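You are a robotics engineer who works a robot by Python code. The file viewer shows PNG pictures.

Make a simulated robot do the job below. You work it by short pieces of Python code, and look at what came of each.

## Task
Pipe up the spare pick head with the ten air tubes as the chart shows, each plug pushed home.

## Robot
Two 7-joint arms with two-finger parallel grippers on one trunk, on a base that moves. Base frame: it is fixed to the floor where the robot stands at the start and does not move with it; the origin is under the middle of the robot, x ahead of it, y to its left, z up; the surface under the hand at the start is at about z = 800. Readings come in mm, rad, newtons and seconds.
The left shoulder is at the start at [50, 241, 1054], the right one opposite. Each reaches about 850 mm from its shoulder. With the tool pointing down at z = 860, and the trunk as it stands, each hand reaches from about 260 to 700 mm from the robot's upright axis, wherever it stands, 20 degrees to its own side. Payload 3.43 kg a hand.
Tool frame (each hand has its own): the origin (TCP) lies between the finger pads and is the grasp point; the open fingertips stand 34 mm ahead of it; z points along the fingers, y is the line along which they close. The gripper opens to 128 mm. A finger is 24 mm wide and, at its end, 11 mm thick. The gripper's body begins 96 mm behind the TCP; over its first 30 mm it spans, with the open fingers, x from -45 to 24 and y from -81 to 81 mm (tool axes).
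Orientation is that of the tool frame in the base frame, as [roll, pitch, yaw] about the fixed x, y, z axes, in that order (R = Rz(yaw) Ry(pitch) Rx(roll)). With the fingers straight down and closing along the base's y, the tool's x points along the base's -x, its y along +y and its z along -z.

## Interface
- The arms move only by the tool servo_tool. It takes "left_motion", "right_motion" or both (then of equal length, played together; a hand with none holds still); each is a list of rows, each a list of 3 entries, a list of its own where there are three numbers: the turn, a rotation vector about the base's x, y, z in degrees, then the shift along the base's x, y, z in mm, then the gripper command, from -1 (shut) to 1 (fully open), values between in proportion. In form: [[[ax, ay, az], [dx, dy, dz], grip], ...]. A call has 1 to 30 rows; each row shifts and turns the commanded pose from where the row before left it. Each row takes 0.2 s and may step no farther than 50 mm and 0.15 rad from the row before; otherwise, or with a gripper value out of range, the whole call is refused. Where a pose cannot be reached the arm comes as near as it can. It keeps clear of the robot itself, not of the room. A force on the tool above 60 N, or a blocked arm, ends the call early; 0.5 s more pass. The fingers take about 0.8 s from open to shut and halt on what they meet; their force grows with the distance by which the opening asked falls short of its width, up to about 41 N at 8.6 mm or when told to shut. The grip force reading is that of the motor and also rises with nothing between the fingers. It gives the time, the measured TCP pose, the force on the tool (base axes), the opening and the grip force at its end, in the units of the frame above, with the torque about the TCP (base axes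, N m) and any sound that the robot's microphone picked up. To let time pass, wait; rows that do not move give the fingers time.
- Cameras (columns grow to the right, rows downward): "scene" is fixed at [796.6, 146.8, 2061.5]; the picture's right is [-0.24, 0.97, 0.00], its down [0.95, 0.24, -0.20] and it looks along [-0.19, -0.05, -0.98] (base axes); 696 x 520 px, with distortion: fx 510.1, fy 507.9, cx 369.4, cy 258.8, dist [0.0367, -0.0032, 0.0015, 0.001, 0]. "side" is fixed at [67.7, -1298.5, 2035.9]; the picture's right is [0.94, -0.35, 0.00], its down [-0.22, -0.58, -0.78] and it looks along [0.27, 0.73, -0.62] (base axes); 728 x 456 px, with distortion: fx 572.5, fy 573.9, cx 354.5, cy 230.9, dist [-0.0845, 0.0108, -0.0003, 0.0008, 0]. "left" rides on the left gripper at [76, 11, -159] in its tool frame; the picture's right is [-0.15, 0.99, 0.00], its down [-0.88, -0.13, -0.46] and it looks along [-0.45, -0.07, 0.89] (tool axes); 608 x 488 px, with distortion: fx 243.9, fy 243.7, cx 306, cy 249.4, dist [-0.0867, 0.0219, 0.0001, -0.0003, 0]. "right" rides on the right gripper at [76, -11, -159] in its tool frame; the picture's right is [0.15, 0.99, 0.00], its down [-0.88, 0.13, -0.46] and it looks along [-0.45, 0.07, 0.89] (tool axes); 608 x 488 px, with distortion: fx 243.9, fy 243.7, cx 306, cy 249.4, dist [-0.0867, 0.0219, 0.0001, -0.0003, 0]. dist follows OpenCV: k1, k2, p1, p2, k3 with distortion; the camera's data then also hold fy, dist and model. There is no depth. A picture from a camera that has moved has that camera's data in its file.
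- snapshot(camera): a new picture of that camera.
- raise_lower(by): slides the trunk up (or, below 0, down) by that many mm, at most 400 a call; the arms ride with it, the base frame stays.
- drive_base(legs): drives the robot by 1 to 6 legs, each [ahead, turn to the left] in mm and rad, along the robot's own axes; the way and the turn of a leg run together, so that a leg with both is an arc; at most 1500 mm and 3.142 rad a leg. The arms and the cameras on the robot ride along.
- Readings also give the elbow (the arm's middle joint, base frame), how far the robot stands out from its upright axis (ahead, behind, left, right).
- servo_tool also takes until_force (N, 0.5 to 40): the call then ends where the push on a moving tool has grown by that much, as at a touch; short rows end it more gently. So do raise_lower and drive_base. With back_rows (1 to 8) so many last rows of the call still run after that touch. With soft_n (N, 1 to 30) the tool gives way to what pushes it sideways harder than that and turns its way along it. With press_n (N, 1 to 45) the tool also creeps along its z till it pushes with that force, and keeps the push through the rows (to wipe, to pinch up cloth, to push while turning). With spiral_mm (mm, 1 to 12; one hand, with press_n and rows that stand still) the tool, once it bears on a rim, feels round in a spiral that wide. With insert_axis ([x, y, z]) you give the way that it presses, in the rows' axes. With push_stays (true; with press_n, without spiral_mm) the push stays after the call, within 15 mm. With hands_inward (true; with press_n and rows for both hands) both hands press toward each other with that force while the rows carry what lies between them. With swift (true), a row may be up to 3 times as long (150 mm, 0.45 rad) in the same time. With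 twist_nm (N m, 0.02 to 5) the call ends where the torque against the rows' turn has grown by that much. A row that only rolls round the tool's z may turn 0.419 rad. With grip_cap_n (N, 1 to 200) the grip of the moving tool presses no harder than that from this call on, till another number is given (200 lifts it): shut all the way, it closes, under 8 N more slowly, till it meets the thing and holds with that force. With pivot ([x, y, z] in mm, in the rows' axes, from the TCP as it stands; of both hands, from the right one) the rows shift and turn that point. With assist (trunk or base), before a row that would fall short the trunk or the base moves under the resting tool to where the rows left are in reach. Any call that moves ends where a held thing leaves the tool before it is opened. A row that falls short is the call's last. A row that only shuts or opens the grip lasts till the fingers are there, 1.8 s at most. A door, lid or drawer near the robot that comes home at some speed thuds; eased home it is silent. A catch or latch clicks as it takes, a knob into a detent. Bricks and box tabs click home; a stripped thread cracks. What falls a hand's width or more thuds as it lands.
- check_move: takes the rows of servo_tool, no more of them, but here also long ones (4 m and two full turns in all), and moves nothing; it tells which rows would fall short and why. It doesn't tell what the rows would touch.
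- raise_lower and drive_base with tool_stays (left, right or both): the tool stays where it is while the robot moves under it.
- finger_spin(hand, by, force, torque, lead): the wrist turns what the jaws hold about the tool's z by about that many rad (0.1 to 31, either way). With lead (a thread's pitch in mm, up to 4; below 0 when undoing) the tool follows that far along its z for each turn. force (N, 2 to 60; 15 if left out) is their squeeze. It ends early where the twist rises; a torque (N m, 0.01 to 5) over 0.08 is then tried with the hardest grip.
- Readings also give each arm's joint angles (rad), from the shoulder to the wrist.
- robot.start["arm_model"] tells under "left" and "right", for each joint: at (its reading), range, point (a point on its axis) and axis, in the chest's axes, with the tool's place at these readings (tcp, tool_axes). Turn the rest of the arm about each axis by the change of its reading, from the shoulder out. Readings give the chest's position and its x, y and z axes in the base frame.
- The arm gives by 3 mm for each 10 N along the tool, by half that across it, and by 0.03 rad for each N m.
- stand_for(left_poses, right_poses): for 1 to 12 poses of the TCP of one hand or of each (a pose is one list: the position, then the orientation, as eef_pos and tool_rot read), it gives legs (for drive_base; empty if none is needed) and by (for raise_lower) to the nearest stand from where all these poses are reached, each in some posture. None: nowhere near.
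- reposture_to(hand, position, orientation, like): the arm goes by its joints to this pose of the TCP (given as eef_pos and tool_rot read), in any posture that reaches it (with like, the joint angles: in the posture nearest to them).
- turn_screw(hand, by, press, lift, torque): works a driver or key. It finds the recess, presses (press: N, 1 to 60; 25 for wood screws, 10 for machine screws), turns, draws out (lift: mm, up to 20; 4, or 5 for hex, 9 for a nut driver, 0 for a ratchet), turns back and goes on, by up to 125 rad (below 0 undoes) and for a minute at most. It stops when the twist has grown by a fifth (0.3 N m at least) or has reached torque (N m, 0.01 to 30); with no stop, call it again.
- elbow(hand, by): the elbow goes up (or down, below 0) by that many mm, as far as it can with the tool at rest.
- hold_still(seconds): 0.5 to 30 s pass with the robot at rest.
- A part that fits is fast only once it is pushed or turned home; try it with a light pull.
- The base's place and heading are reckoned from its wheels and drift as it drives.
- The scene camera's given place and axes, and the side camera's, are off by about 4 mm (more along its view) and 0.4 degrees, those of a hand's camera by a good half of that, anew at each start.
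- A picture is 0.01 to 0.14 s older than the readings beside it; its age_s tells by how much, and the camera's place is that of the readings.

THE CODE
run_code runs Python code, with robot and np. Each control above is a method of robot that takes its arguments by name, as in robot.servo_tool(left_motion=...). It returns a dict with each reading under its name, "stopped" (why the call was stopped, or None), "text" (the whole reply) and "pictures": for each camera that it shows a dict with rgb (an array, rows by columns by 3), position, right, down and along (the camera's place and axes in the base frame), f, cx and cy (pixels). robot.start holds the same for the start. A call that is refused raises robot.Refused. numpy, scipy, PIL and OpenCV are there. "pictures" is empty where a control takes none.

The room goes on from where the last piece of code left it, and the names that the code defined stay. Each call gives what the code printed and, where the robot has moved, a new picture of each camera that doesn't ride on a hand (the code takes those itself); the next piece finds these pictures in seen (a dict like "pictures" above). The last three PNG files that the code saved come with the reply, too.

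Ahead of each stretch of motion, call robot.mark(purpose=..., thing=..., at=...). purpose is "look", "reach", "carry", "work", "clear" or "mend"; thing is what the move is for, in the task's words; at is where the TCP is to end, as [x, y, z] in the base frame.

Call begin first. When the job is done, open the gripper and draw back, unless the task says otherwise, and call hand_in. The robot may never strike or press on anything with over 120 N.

Request:
begin()

```text
The code runs in /workdir/runs/start0.
clock: 0.0
left_eef_pos: [314.9, 487.4, 1094.1]
left_tool_rot: [-3.141, 0.002, -3.139]
left_contact_force: [-0.2, 0.8, -0.4]
left_ft_torque: [-0.02, 0.01, 0.01]
left_grip_width: 127.9
left_gripper_force: 0.1
left_joint angles: [0.199, 2.105, 0.201, 1.599, 2.143, -1.925, 0.134]
left_elbow: [35.7, 503.8, 1214.1]
right_eef_pos: [371.0, 22.0, 1108.7]
right_tool_rot: [3.14, 0.001, 3.138]
right_contact_force: [-0.6, 1.2, 0.3]
right_ft_torque: [0.03, -0.01, 0.0]
right_grip_width: 128.1
right_gripper_force: 0.1
right_joint angles: [2.073, 0.059, -1.237, 1.314, -1.131, 2.011, -1.7]
right_elbow: [315.8, -241.1, 1207.1]
trunk travel left (down, up): [-225.0, 176.0]
robot x, y, heading: [-1.0, 0.6, -0.0]
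stands out: [417.0, 280.0, 570.0, 307.0]
chest position: [-0.6, 0.2, 1054.1]
chest axes: [[1.0, 0.0, 0.0], [0.0, 1.0, 0.0], [0.0, 0.0, 1.0]]
at 0 s; pictures: scene, side
```

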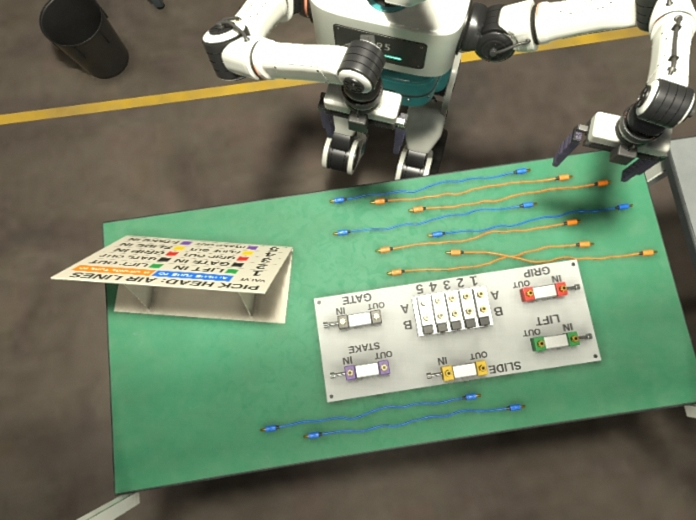

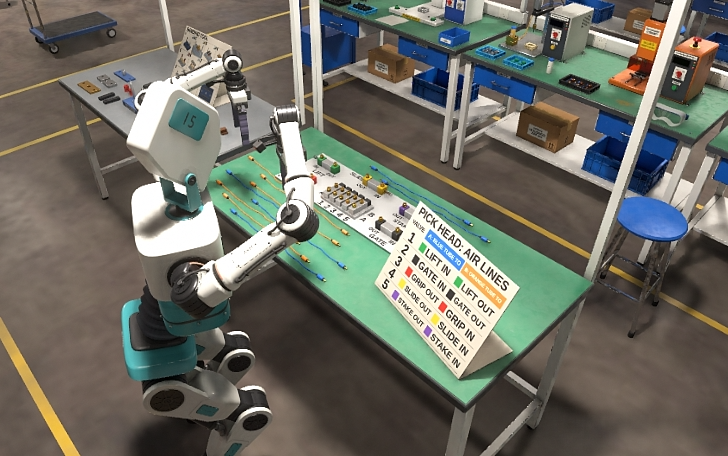

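```python
from PIL import Image
import cv2, json
print(robot.start.keys())
print(robot.start['arm_model'])
P=robot.start['pictures']
for k,v in P.items(): print(k,{a:(b if a!='rgb' else b.shape) for a,b in v.items()})
def crop(img,box,s,name):
    im=Image.fromarray(img).crop(box); im=im.resize((int(im.width*s),int(im.height*s)),Image.LANCZOS); im.save(name)
crop(P['scene']['rgb'],(240,150,680,460),3.4,'a.png')
crop(P['side']['rgb'],(190,120,540,390),4,'b.png')
L=robot.snapshot(camera='left');R=robot.snapshot(camera='right')
print(L.keys()); print(L['text'])
Image.fromarray(np.hstack([L['pictures']['left']['rgb'],R['pictures']['right']['rgb']])).save('c.png')
```

```text
dict_keys(['stopped', 'text', 'clock', 'left_eef_pos', 'left_tool_rot', 'left_contact_force', 'left_ft_torque', 'left_grip_width', 'left_gripper_force', 'left_joint angles', 'left_elbow', 'right_eef_pos', 'right_tool_rot', 'right_contact_force', 'right_ft_torque', 'right_grip_width', 'right_gripper_force', 'right_joint angles', 'right_elbow', 'trunk travel left (down, up)', 'robot x, y, heading', 'stands out', 'chest position', 'chest axes', 'pictures', 'arm_model'])
{'left': {'at': [0.19862, 2.10399, 0.20141, 1.59785, 2.14257, -1.92562, 0.13491], 'range': [[-1.15192, 2.96706], [-0.40143, 2.56563], [-2.56563, 2.56563], [0.03491, 2.51327], [-2.86234, 2.86234], [-2.00713, 2.00713], [-3.00197, 3.00197]], 'point': [[50.0, 176.8, 0.0], [50.0, 241.2, 0.0], [40.7, 321.2, 46.3], [37.4, 506.1, 161.7], [125.1, 511.2, 205.4], [314.6, 485.8, 276.5], [314.7, 485.8, 221.5]], 'axis': [[0.0, -1.0, 0.0], [0.9803, 0.0, 0.1973], [0.1003, -0.8612, -0.4983], [0.3626, 0.4981, -0.7877], [-0.9289, 0.1249, -0.3485], [-0.133, -0.9911, -0.001], [-0.0012, -0.0008, 1.0]], 'slides': [False, False, False, False, False, False, False],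 'tcp': [314.9, 485.9, 40.5], 'tool_axes': [[-1.0, -0.0016, -0.0012], [-0.0016, 1.0, 0.0008], [0.0012, 0.0008, -1.0]]}, 'right': {'at': [2.07258, 0.05952, -1.23709, 1.31353, -1.13185, 2.00992, -1.69943], 'range': [[-1.15192, 2.96706], [-0.40143, 2.56563], [-2.56563, 2.56563], [0.03491, 2.51327], [-2.86234, 2.86234], [-2.00713, 2.00713], [-3.00197, 3.00197]], 'point': [[50.0, -176.7, 0.0], [50.0, -241.1, 0.0], [131.4, -246.7, 44.7], [319.1, -240.7, 155.2], [347.9, -160.5, 203.7], [371.9, 22.4, 290.7], [371.9, 22.5, 235.7]], 'axis': [[0.0, -1.0, 0.0], [0.4811, 0.0, -0.8767], [0.8751, -0.0594, 0.4802], [-0.4716, -0.3271, 0.8189], [0.1178, 0.897, 0.4261], [-0.9915, 0.1302, 0.0001], [0.0, 0.0009, -1.0]], 'slides': [False, False, False, False, False, False, False], 'tcp': [371.9, 22.7, 54.7], 'tool_axes': [[-1.0, 0.0019, 0.0], [0.0019, 1.0, 0.0009], [0.0, 0.0009, -1.0]]}}
scene {'position': array([ 796.6,  146.8, 2061.5]), 'right': array([-0.2426,  0.9701,  0.    ]), 'down': array([ 0.951 ,  0.2378, -0.1977]), 'along': array([-0.1918, -0.048 , -0.9803]), 'f': 510.1, 'cx': 369.4, 'cy': 258.8, 'fy': 507.9, 'dist': array([ 0.0367, -0.0032,  0.0015,  0.001 ,  0.    ]), 'model': 'radial', 'age_s': 0.028, 'rgb': (520, 696, 3)}
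right {'position': array([ 294.7,   10.9, 1267.3]), 'right': array([-1.437e-01,  9.896e-01,  5.000e-04]), 'down': array([0.881 , 0.1277, 0.4556]), 'along': array([ 0.4508,  0.0659, -0.8901]), 'f': 243.9, 'cx': 306.0, 'cy': 249.4, 'fy': 243.7, 'dist': array([-0.0867,  0.0219,  0.0001, -0.0003,  0.    ]), 'model': 'radial', 'age_s': 0.028, 'rgb': (488, 608, 3)}
left {'position': array([ 237.8,  498.1, 1254.2]), 'right': array([1.451e-01, 9.894e-01, 9.000e-04]), 'down': array([ 0.8801, -0.1296,  0.4568]), 'along': array([ 0.4521, -0.0655, -0.8895]), 'f': 243.9, 'cx': 306.0, 'cy': 249.4, 'fy': 243.7, 'dist': array([-0.0867,  0.0219,  0.0001, -0.0003,  0.    ]), 'model': 'radial', 'age_s': 0.043, 'rgb': (488, 608, 3)}
side {'position': array([   67.7, -1298.5,  2035.9]), 'right': array([ 0.9379, -0.347 ,  0.    ]), 'down': array([-0.2162, -0.5843, -0.7822]), 'along': array([ 0.2714,  0.7336, -0.623 ]), 'f': 572.5, 'cx': 354.5, 'cy': 230.9, 'fy': 573.9, 'dist': array([-0.0845,  0.0108, -0.0003,  0.0008,  0.    ]), 'model': 'radial', 'age_s': 0.02, 'rgb': (456, 728, 3)}
dict_keys(['stopped', 'text', 'taken', 'pictures'])
taken
at 0 s; pictures: a.png, b.png, c.png
```

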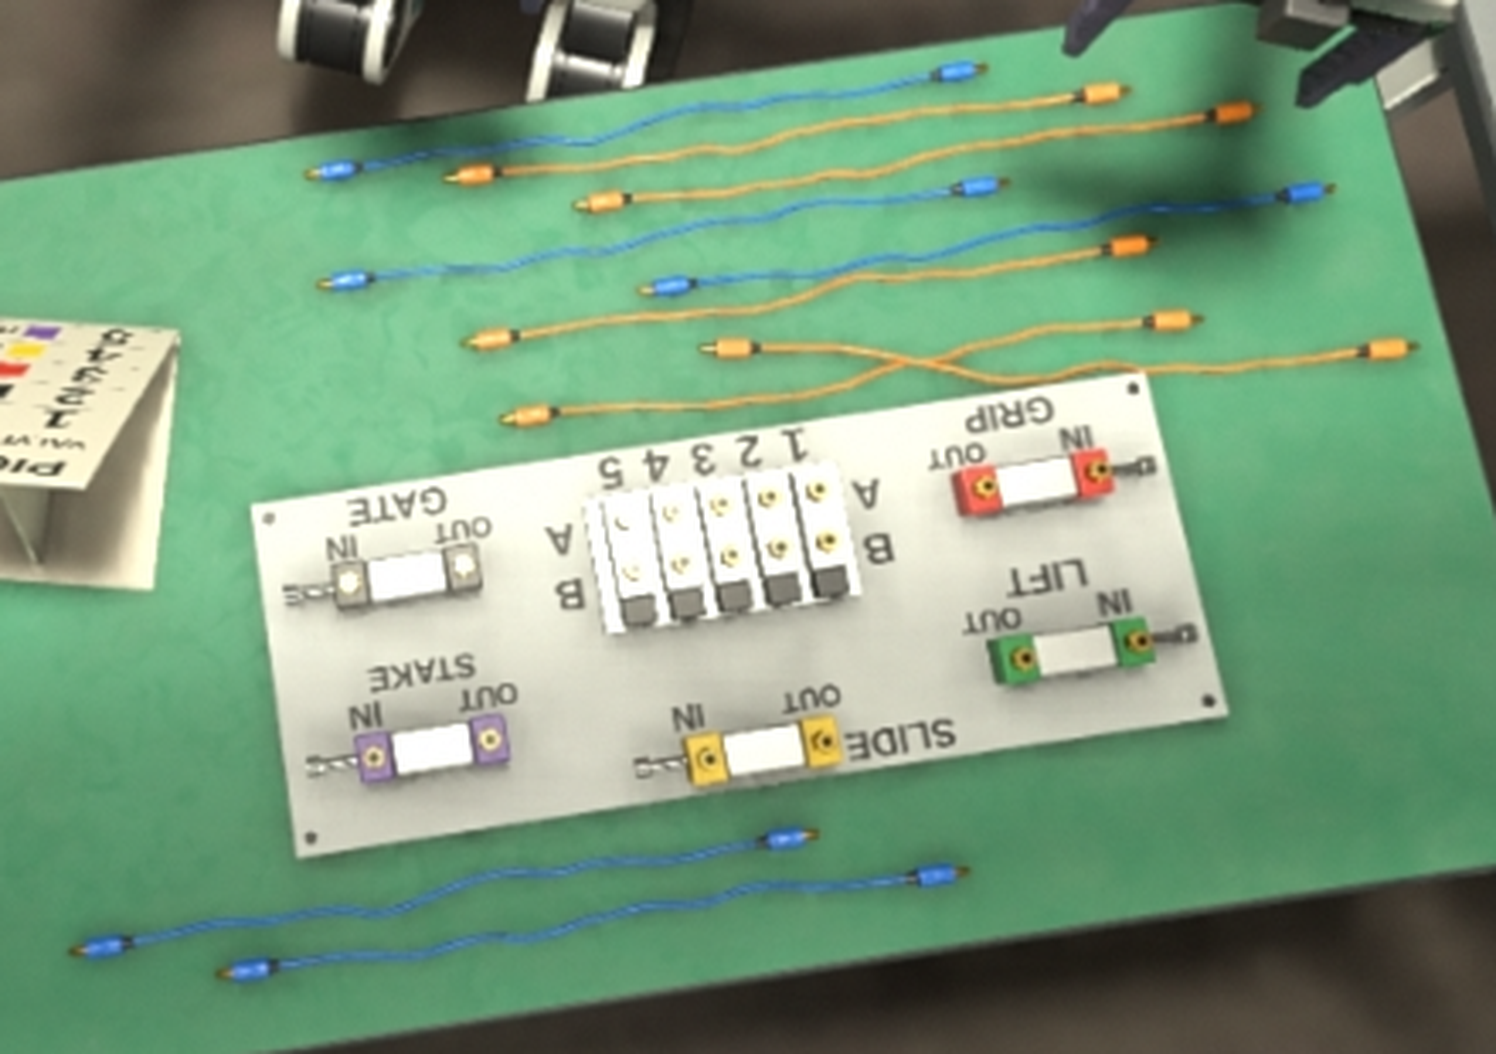

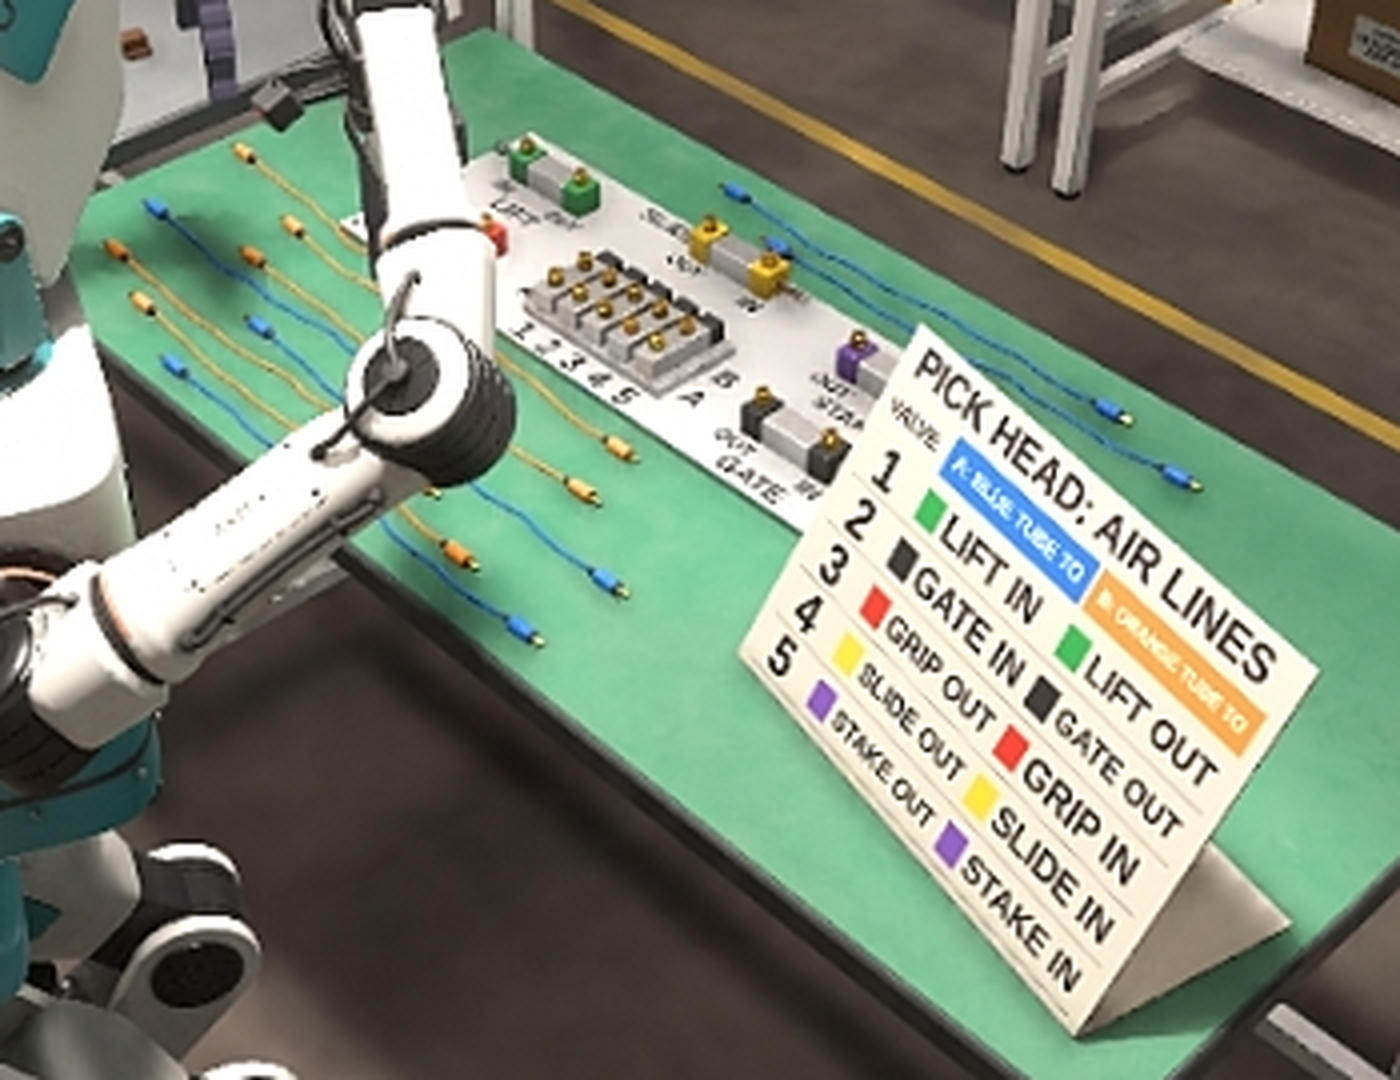

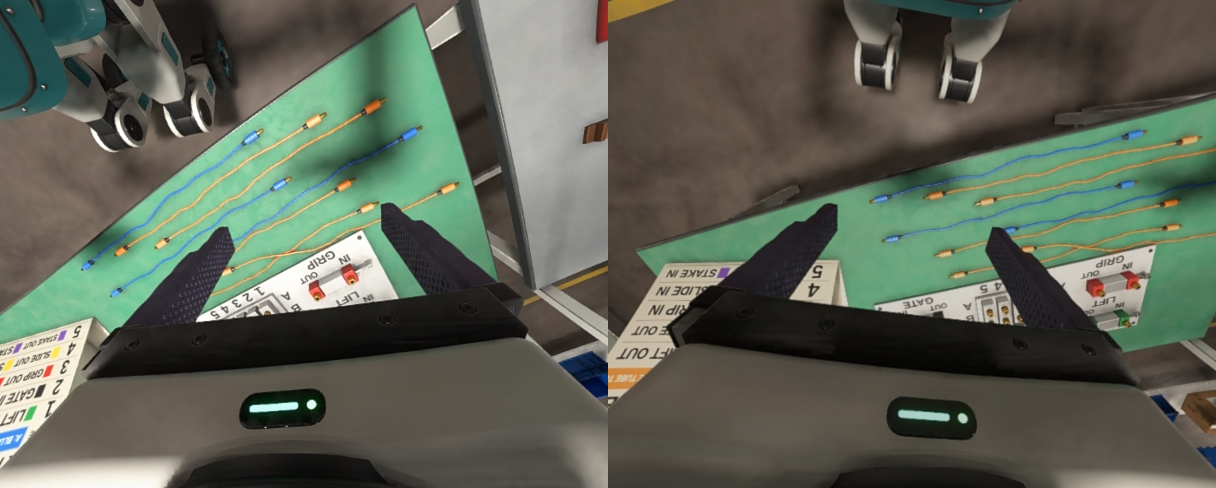

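```python
from scipy.spatial.transform import Rotation as Ro
from scipy.optimize import least_squares
def camK(c): return np.array([[c['f'],0,c['cx']],[0,c['fy'],c['cy']],[0,0,1.]])
def camR(c):
    M=np.array([c['right'],c['down'],c['along']],float); u,s,v=np.linalg.svd(M); return u@v
def proj(c,X):
    X=np.atleast_2d(np.array(X,float)); Y=(X-c['position'])@camR(c).T
    x=Y[:,0]/Y[:,2];y=Y[:,1]/Y[:,2];k1,k2,p1,p2,k3=c['dist'];r2=x*x+y*y
    g=1+k1*r2+k2*r2**2+k3*r2**3
    xd=x*g+2*p1*x*y+p2*(r2+2*x*x); yd=y*g+p1*(r2+2*y*y)+2*p2*x*y
    return np.stack([c['f']*xd+c['cx'],c['fy']*yd+c['cy']],1)
def ray(c,uv):
    p=cv2.undistortPointsIter(np.array(uv,float).reshape(-1,1,2),camK(c),np.array(c['dist'],float),None,None,(3,100,1e-10)).reshape(-1,2)
    d=np.c_[p,np.ones(len(p))]@camR(c); return d/np.linalg.norm(d,axis=1)[:,None]
def onz(c,uv,z):
    d=ray(c,uv); t=(z-c['position'][2])/d[:,2]; return c['position']+d*t[:,None]
def tri(obs):
    A=np.zeros((3,3));b=np.zeros(3)
    for c,uv in obs:
        d=ray(c,uv)[0];M=np.eye(3)-np.outer(d,d);A+=M;b+=M@c['position']
    X=np.linalg.solve(A,b); return X,[np.round(proj(c,X)[0]-uv,1) for c,uv in obs]
def ortho(c,z,xr,yr,s,grid=50):
    # picture up = +x, picture left = +y
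    xs=np.arange(xr[1],xr[0],-1/s); ys=np.arange(yr[1],yr[0],-1/s)
    XX,YY=np.meshgrid(xs,ys,indexing='ij')
    uv=proj(c,np.stack([XX.ravel(),YY.ravel(),np.full(XX.size,z)],1)).astype(np.float32)
    im=cv2.remap(c['rgb'],uv[:,0].reshape(XX.shape),uv[:,1].reshape(XX.shape),cv2.INTER_CUBIC)
    im=np.ascontiguousarray(im)
    if grid:
        for x in np.arange(np.ceil(xr[0]/grid)*grid,xr[1],grid):
            r=int(round((xr[1]-x)*s)); cv2.line(im,(0,r),(12,r),(255,255,0),1); cv2.putText(im,str(int(x)),(14,r+4),0,0.4,(255,255,0),1)
            for y in np.arange(np.ceil(yr[0]/grid)*grid,yr[1],grid):
                q=int(round((yr[1]-y)*s)); cv2.drawMarker(im,(q,r),(255,0,255),cv2.MARKER_CROSS,5,1)
        for y in np.arange(np.ceil(yr[0]/grid)*grid,yr[1],grid):
            q=int(round((yr[1]-y)*s)); cv2.putText(im,str(int(y)),(q-12,12),0,0.4,(255,255,0),1)
    return im
def zoom(c,box,s,pts=None,tick=10):
    x0,y0,x1,y1=[int(v) for v in box]
    M=np.array([[s,0,-x0*s],[0,s,-y0*s]],float)
    im=cv2.warpAffine(c['rgb'],M,(int((x1-x0)*s),int((y1-y0)*s)),flags=cv2.INTER_CUBIC)
    if tick:
        for x in range(int(np.ceil(x0/tick)*tick),x1,tick):
            cv2.line(im,(int((x-x0)*s),0),(int((x-x0)*s),8),(255,255,0),1); cv2.putText(im,str(x),(int((x-x0)*s)-12,20),0,0.4,(255,255,0),1)
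        for y in range(int(np.ceil(y0/tick)*tick),y1,tick):
            cv2.line(im,(0,int((y-y0)*s)),(8,int((y-y0)*s)),(255,255,0),1); cv2.putText(im,str(y),(10,int((y-y0)*s)+4),0,0.4,(255,255,0),1)
    if pts is not None:
        for p in np.atleast_2d(pts): cv2.drawMarker(im,(int(round((p[0]-x0)*s)),int(round((p[1]-y0)*s))),(255,0,255),cv2.MARKER_CROSS,9,1)
    return im
def save(im,n): Image.fromarray(im).save(n)
def avgpic(cam,n=6):
    ps=[robot.snapshot(camera=cam)['pictures'][cam] for i in range(n)]
    c=dict(ps[-1]); c['rgb']=np.mean([p['rgb'].astype(float) for p in ps],0).round().astype(np.uint8); return c
import time
t=time.time()
S0=avgpic('scene');D0=avgpic('side');L0=avgpic('left');R0=avgpic('right')
print(time.time()-t)
save(ortho(S0,806,(250,900),(-300,600),1.7),'a.png')
save(zoom(D0,(290,140,430,250),10),'b.png')
save(zoom(S0,(400,270,520,390),10),'c.png')
```

```text
10.06294870376587
at 0 s; pictures: a.png, b.png, c.png
```

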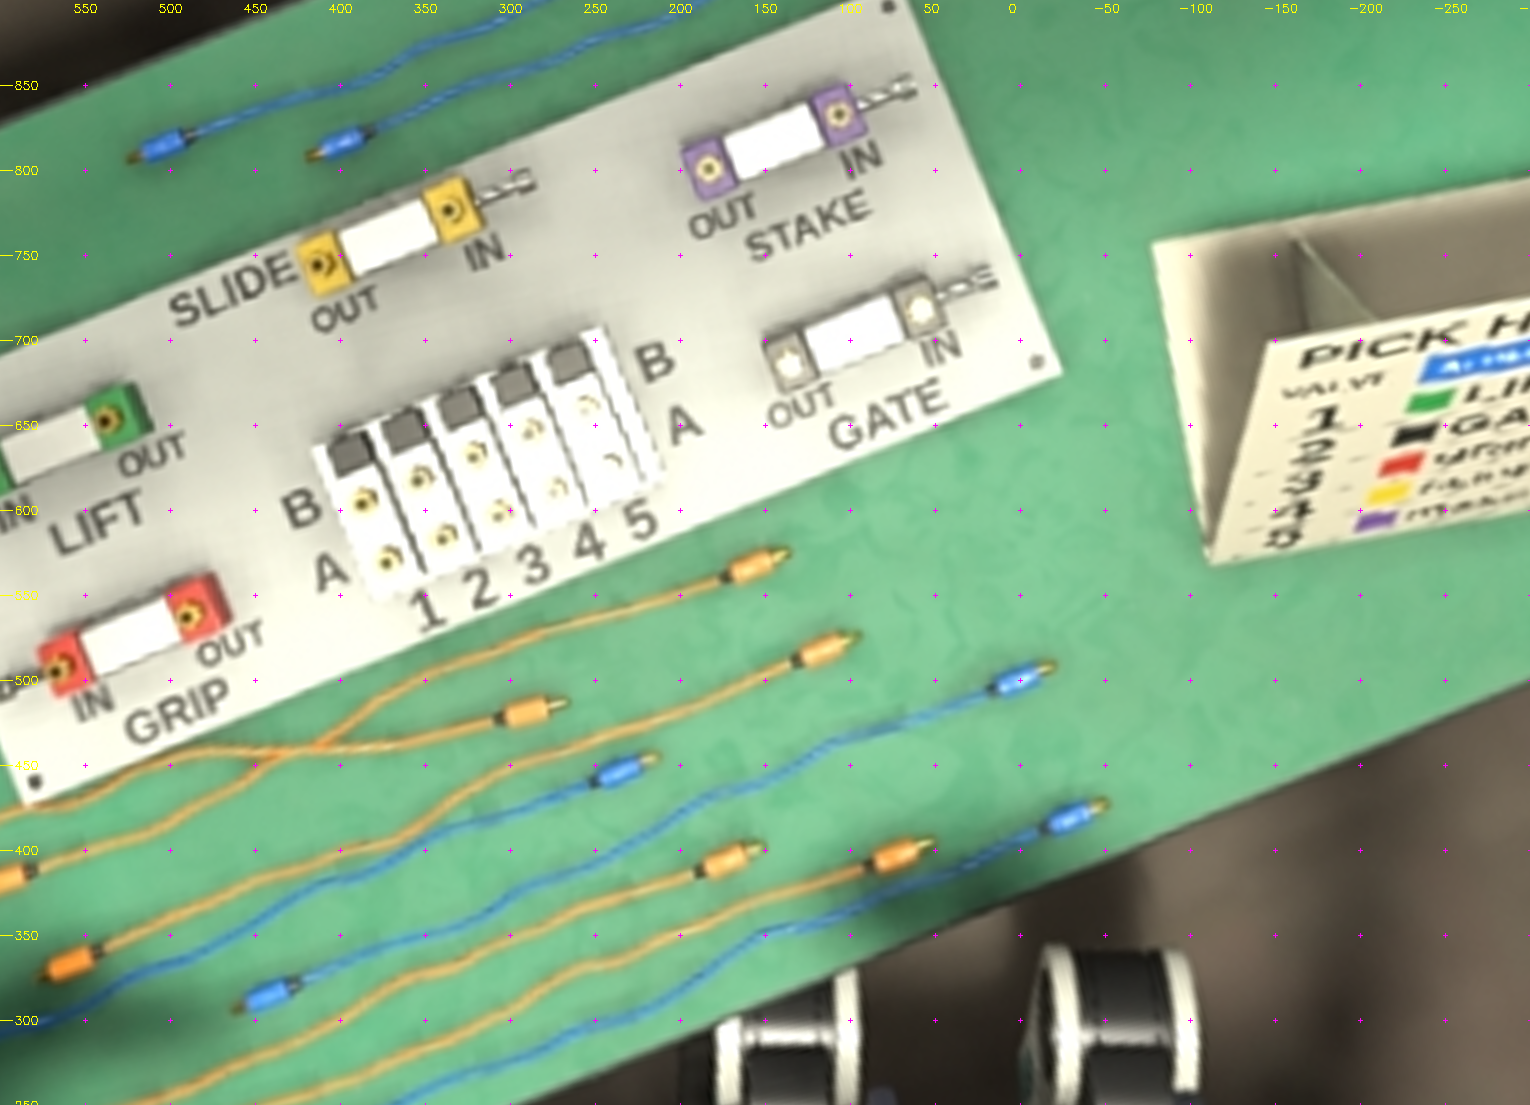

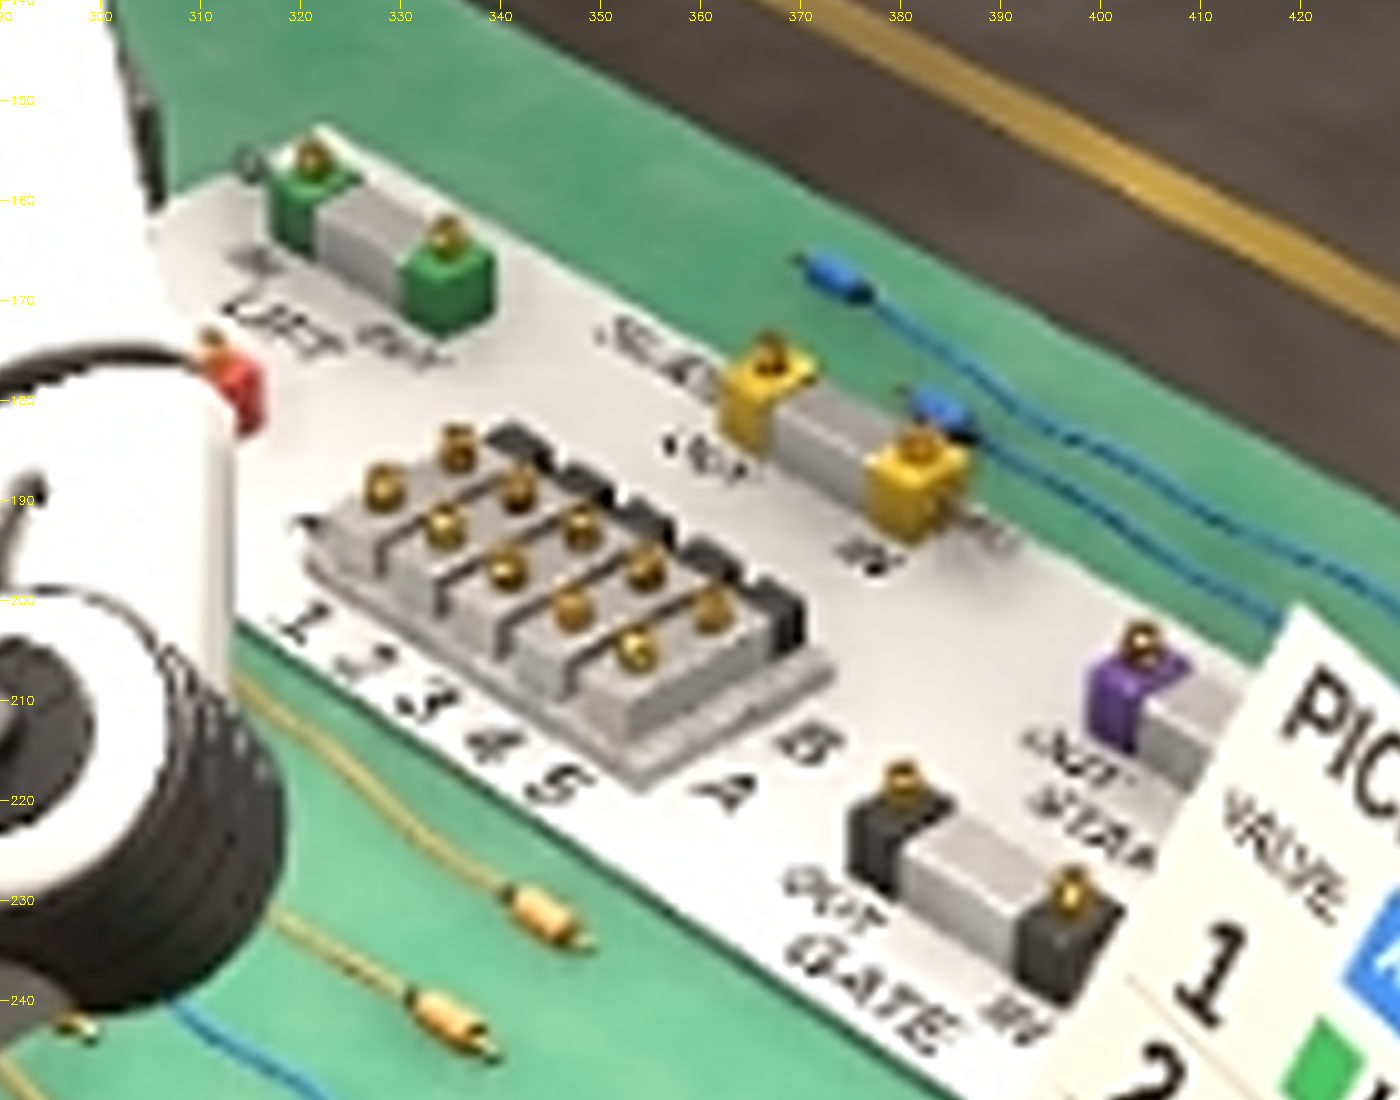

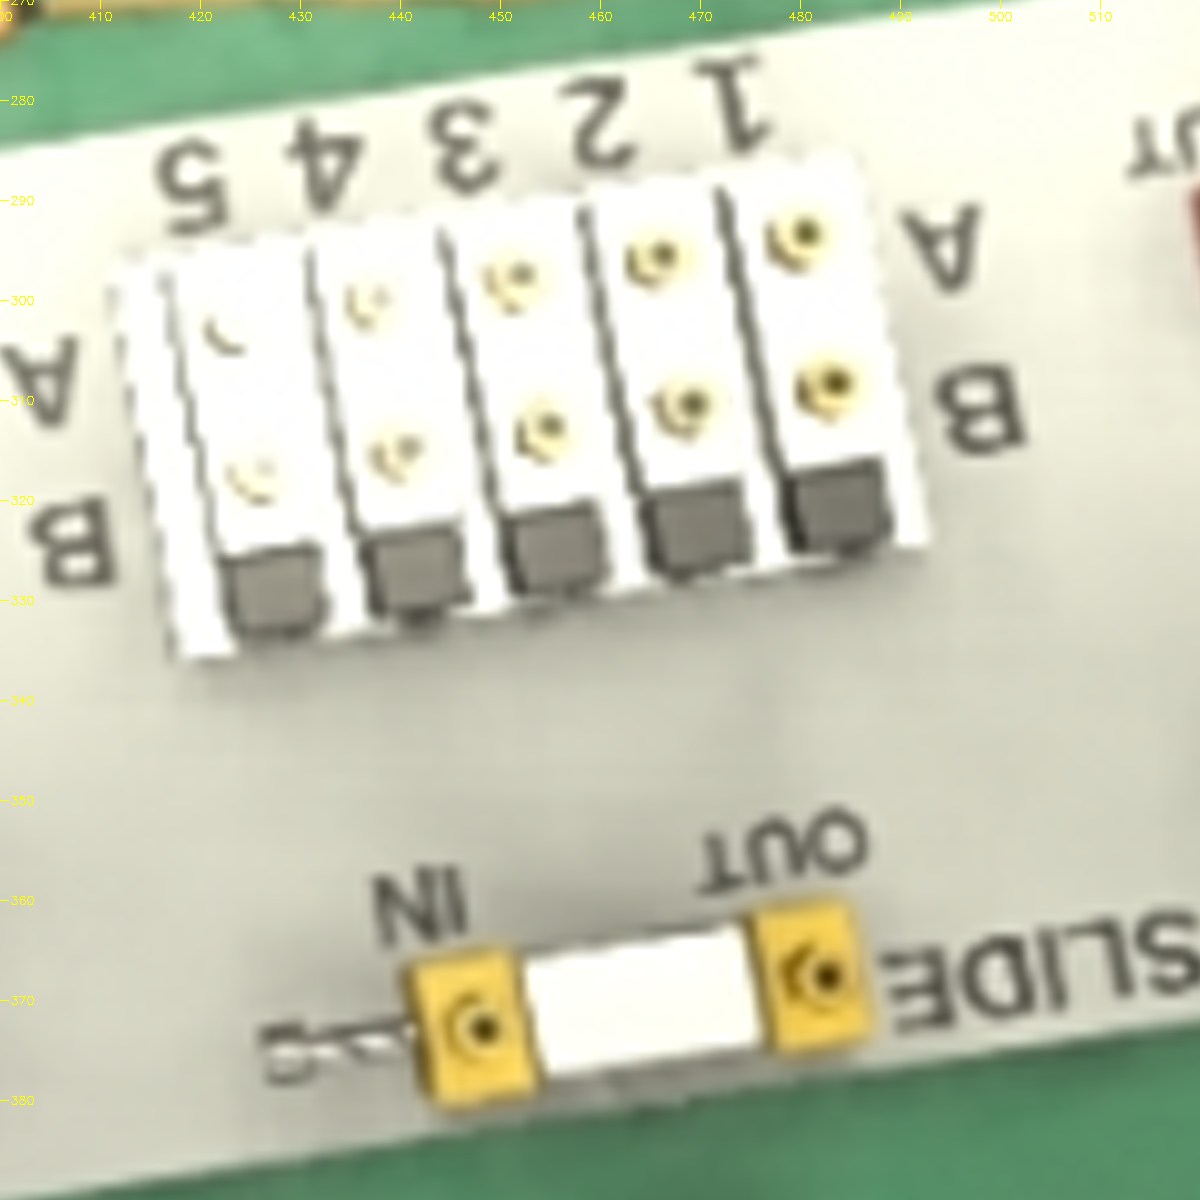

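```python
save(zoom(L0,(60,80,480,340),3.6,tick=20),'a.png')
save(zoom(R0,(240,110,608,350),4,tick=20),'b.png')
save(zoom(D0,(90,60,400,456),3,tick=20),'c.png')
```

```text
at 0 s; pictures: a.png, b.png, c.png
```

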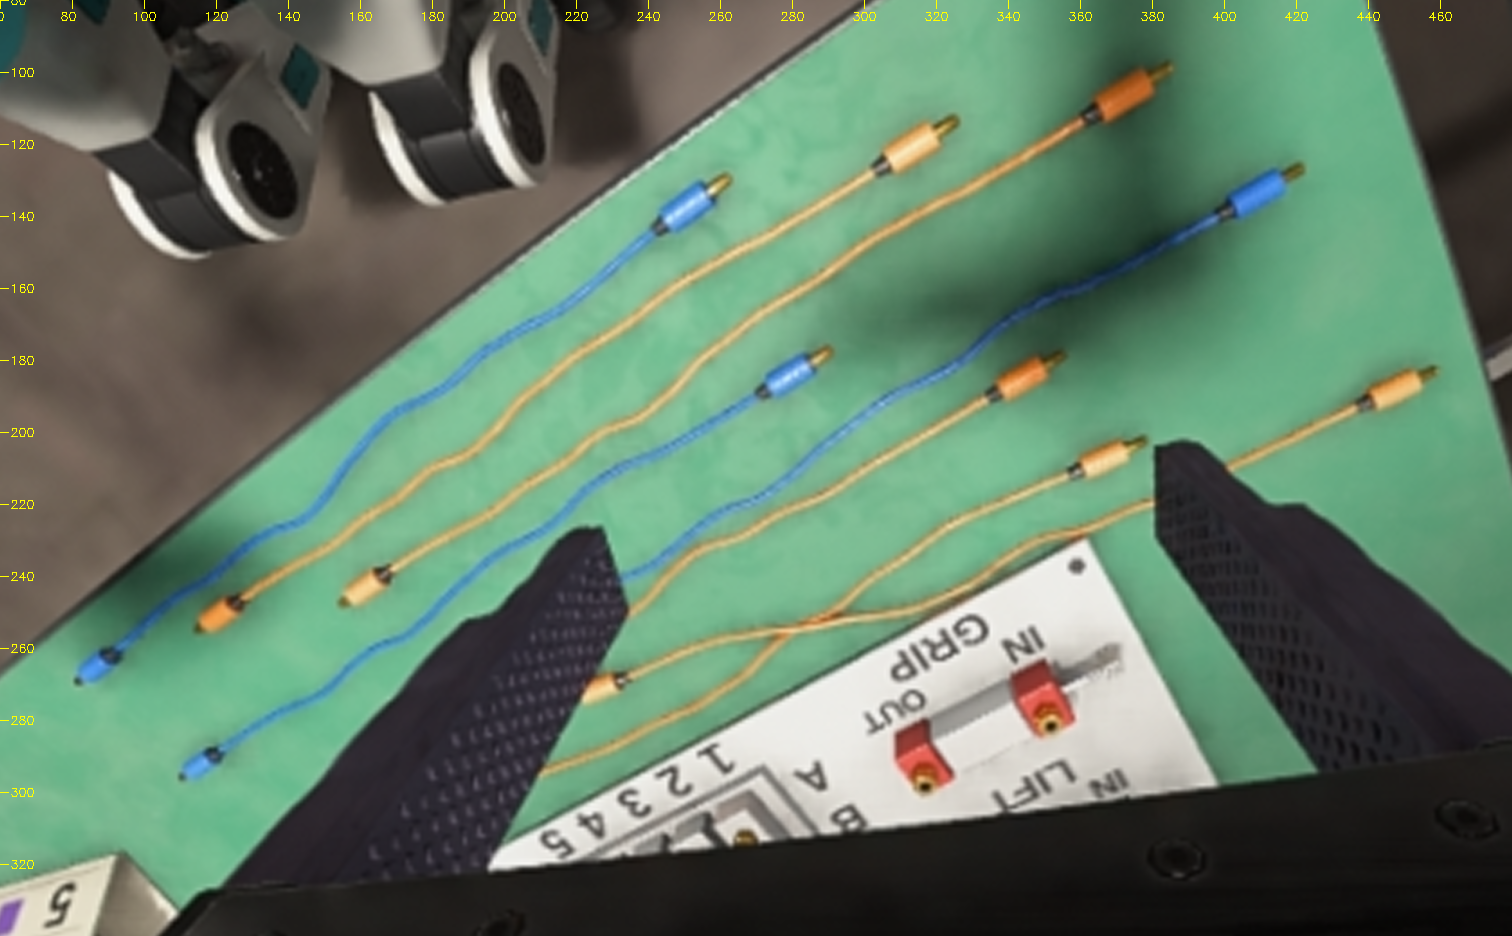

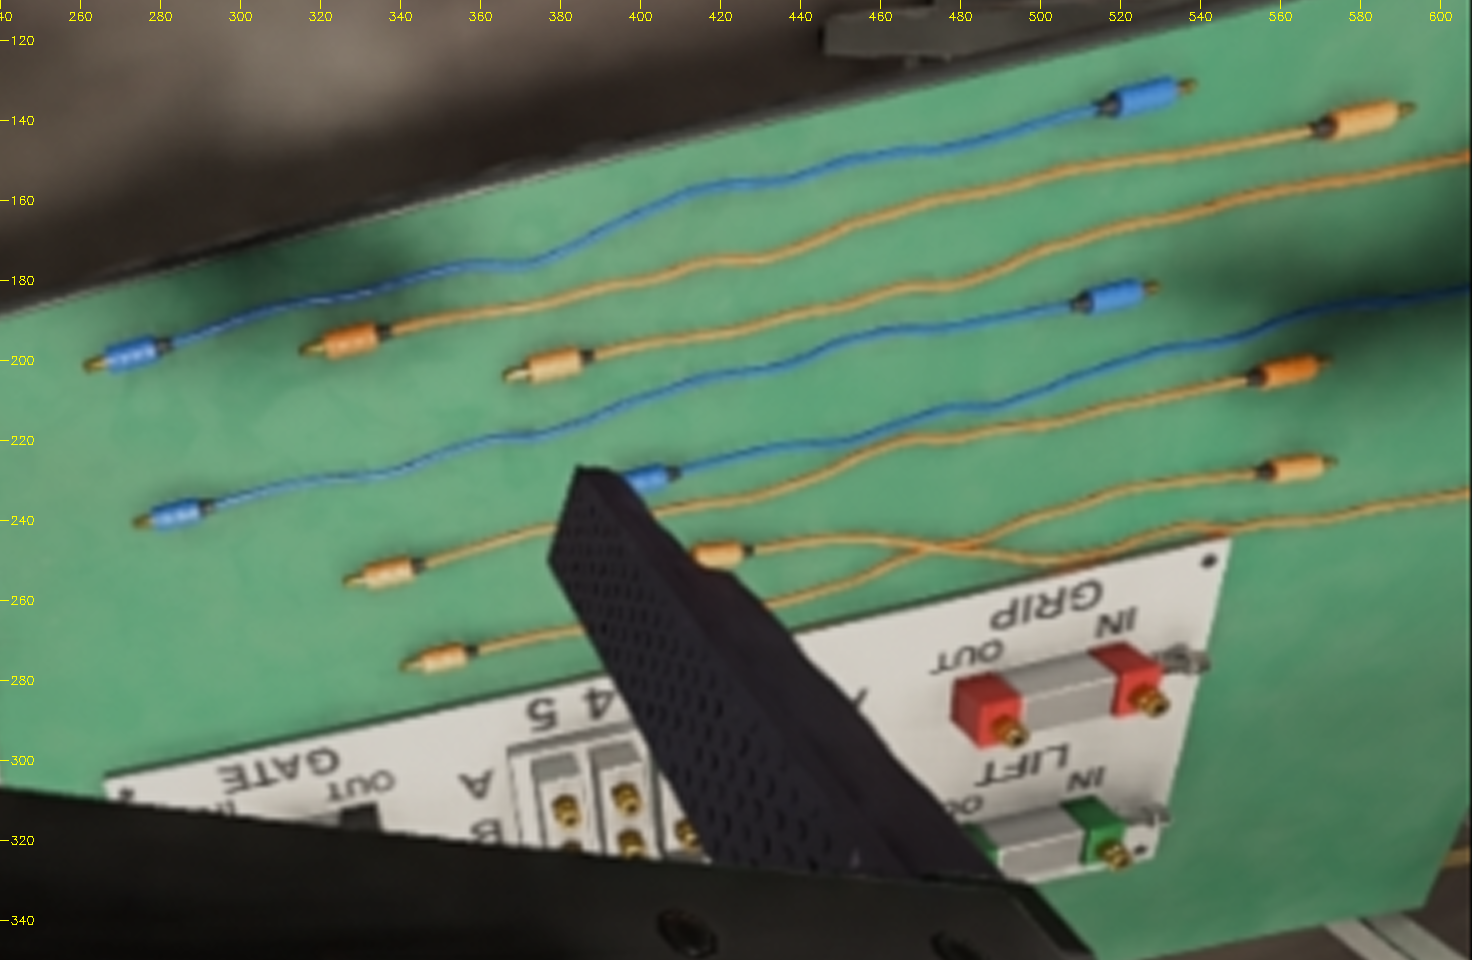

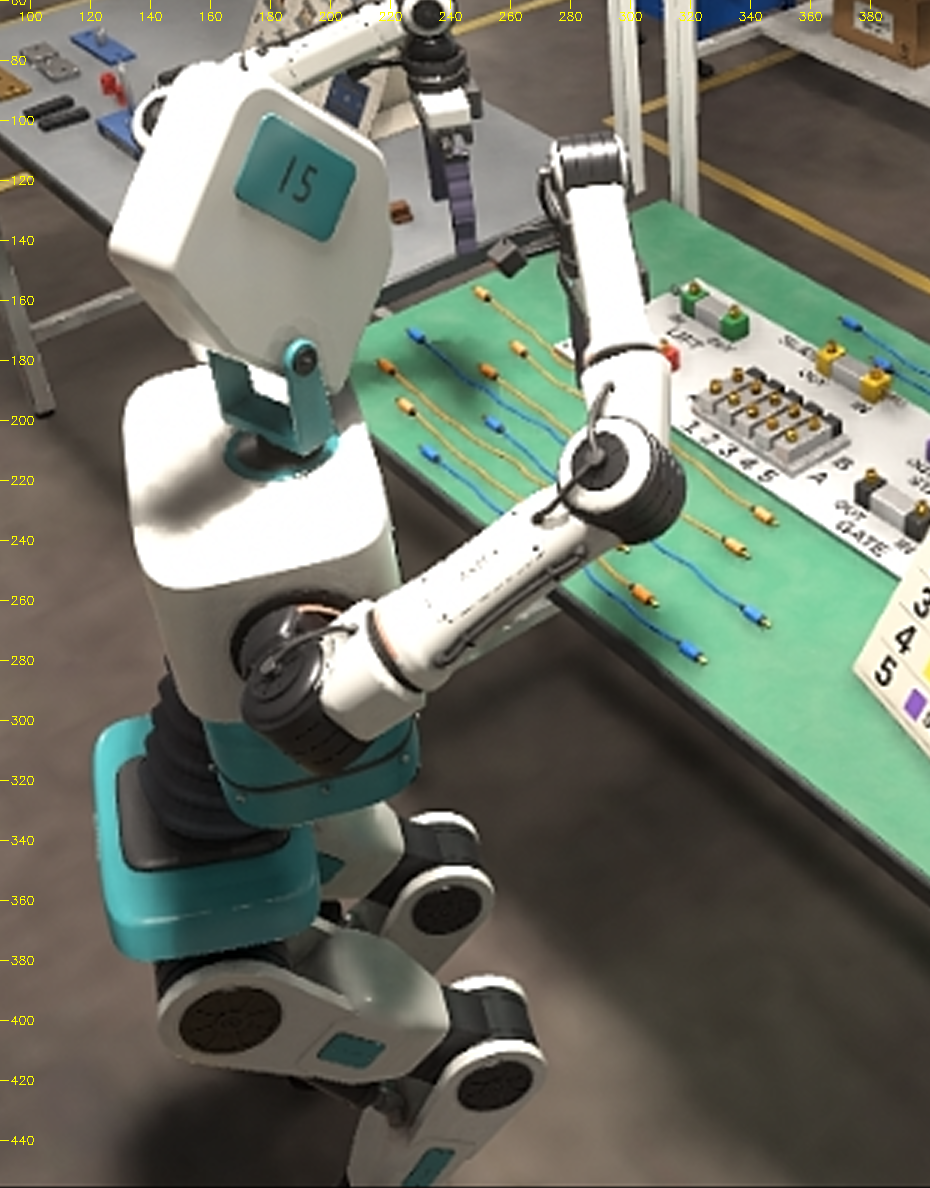

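```python
save(np.vstack([zoom(S0,(510,255,610,370),9)]),'a.png')
save(np.vstack([zoom(S0,(305,285,405,410),9)]),'b.png')
Image.fromarray(np.hstack([L0['rgb'],R0['rgb']])).resize((1824,732),Image.LANCZOS).save('c.png')
```

```text
at 0 s; pictures: a.png, b.png, c.png
```

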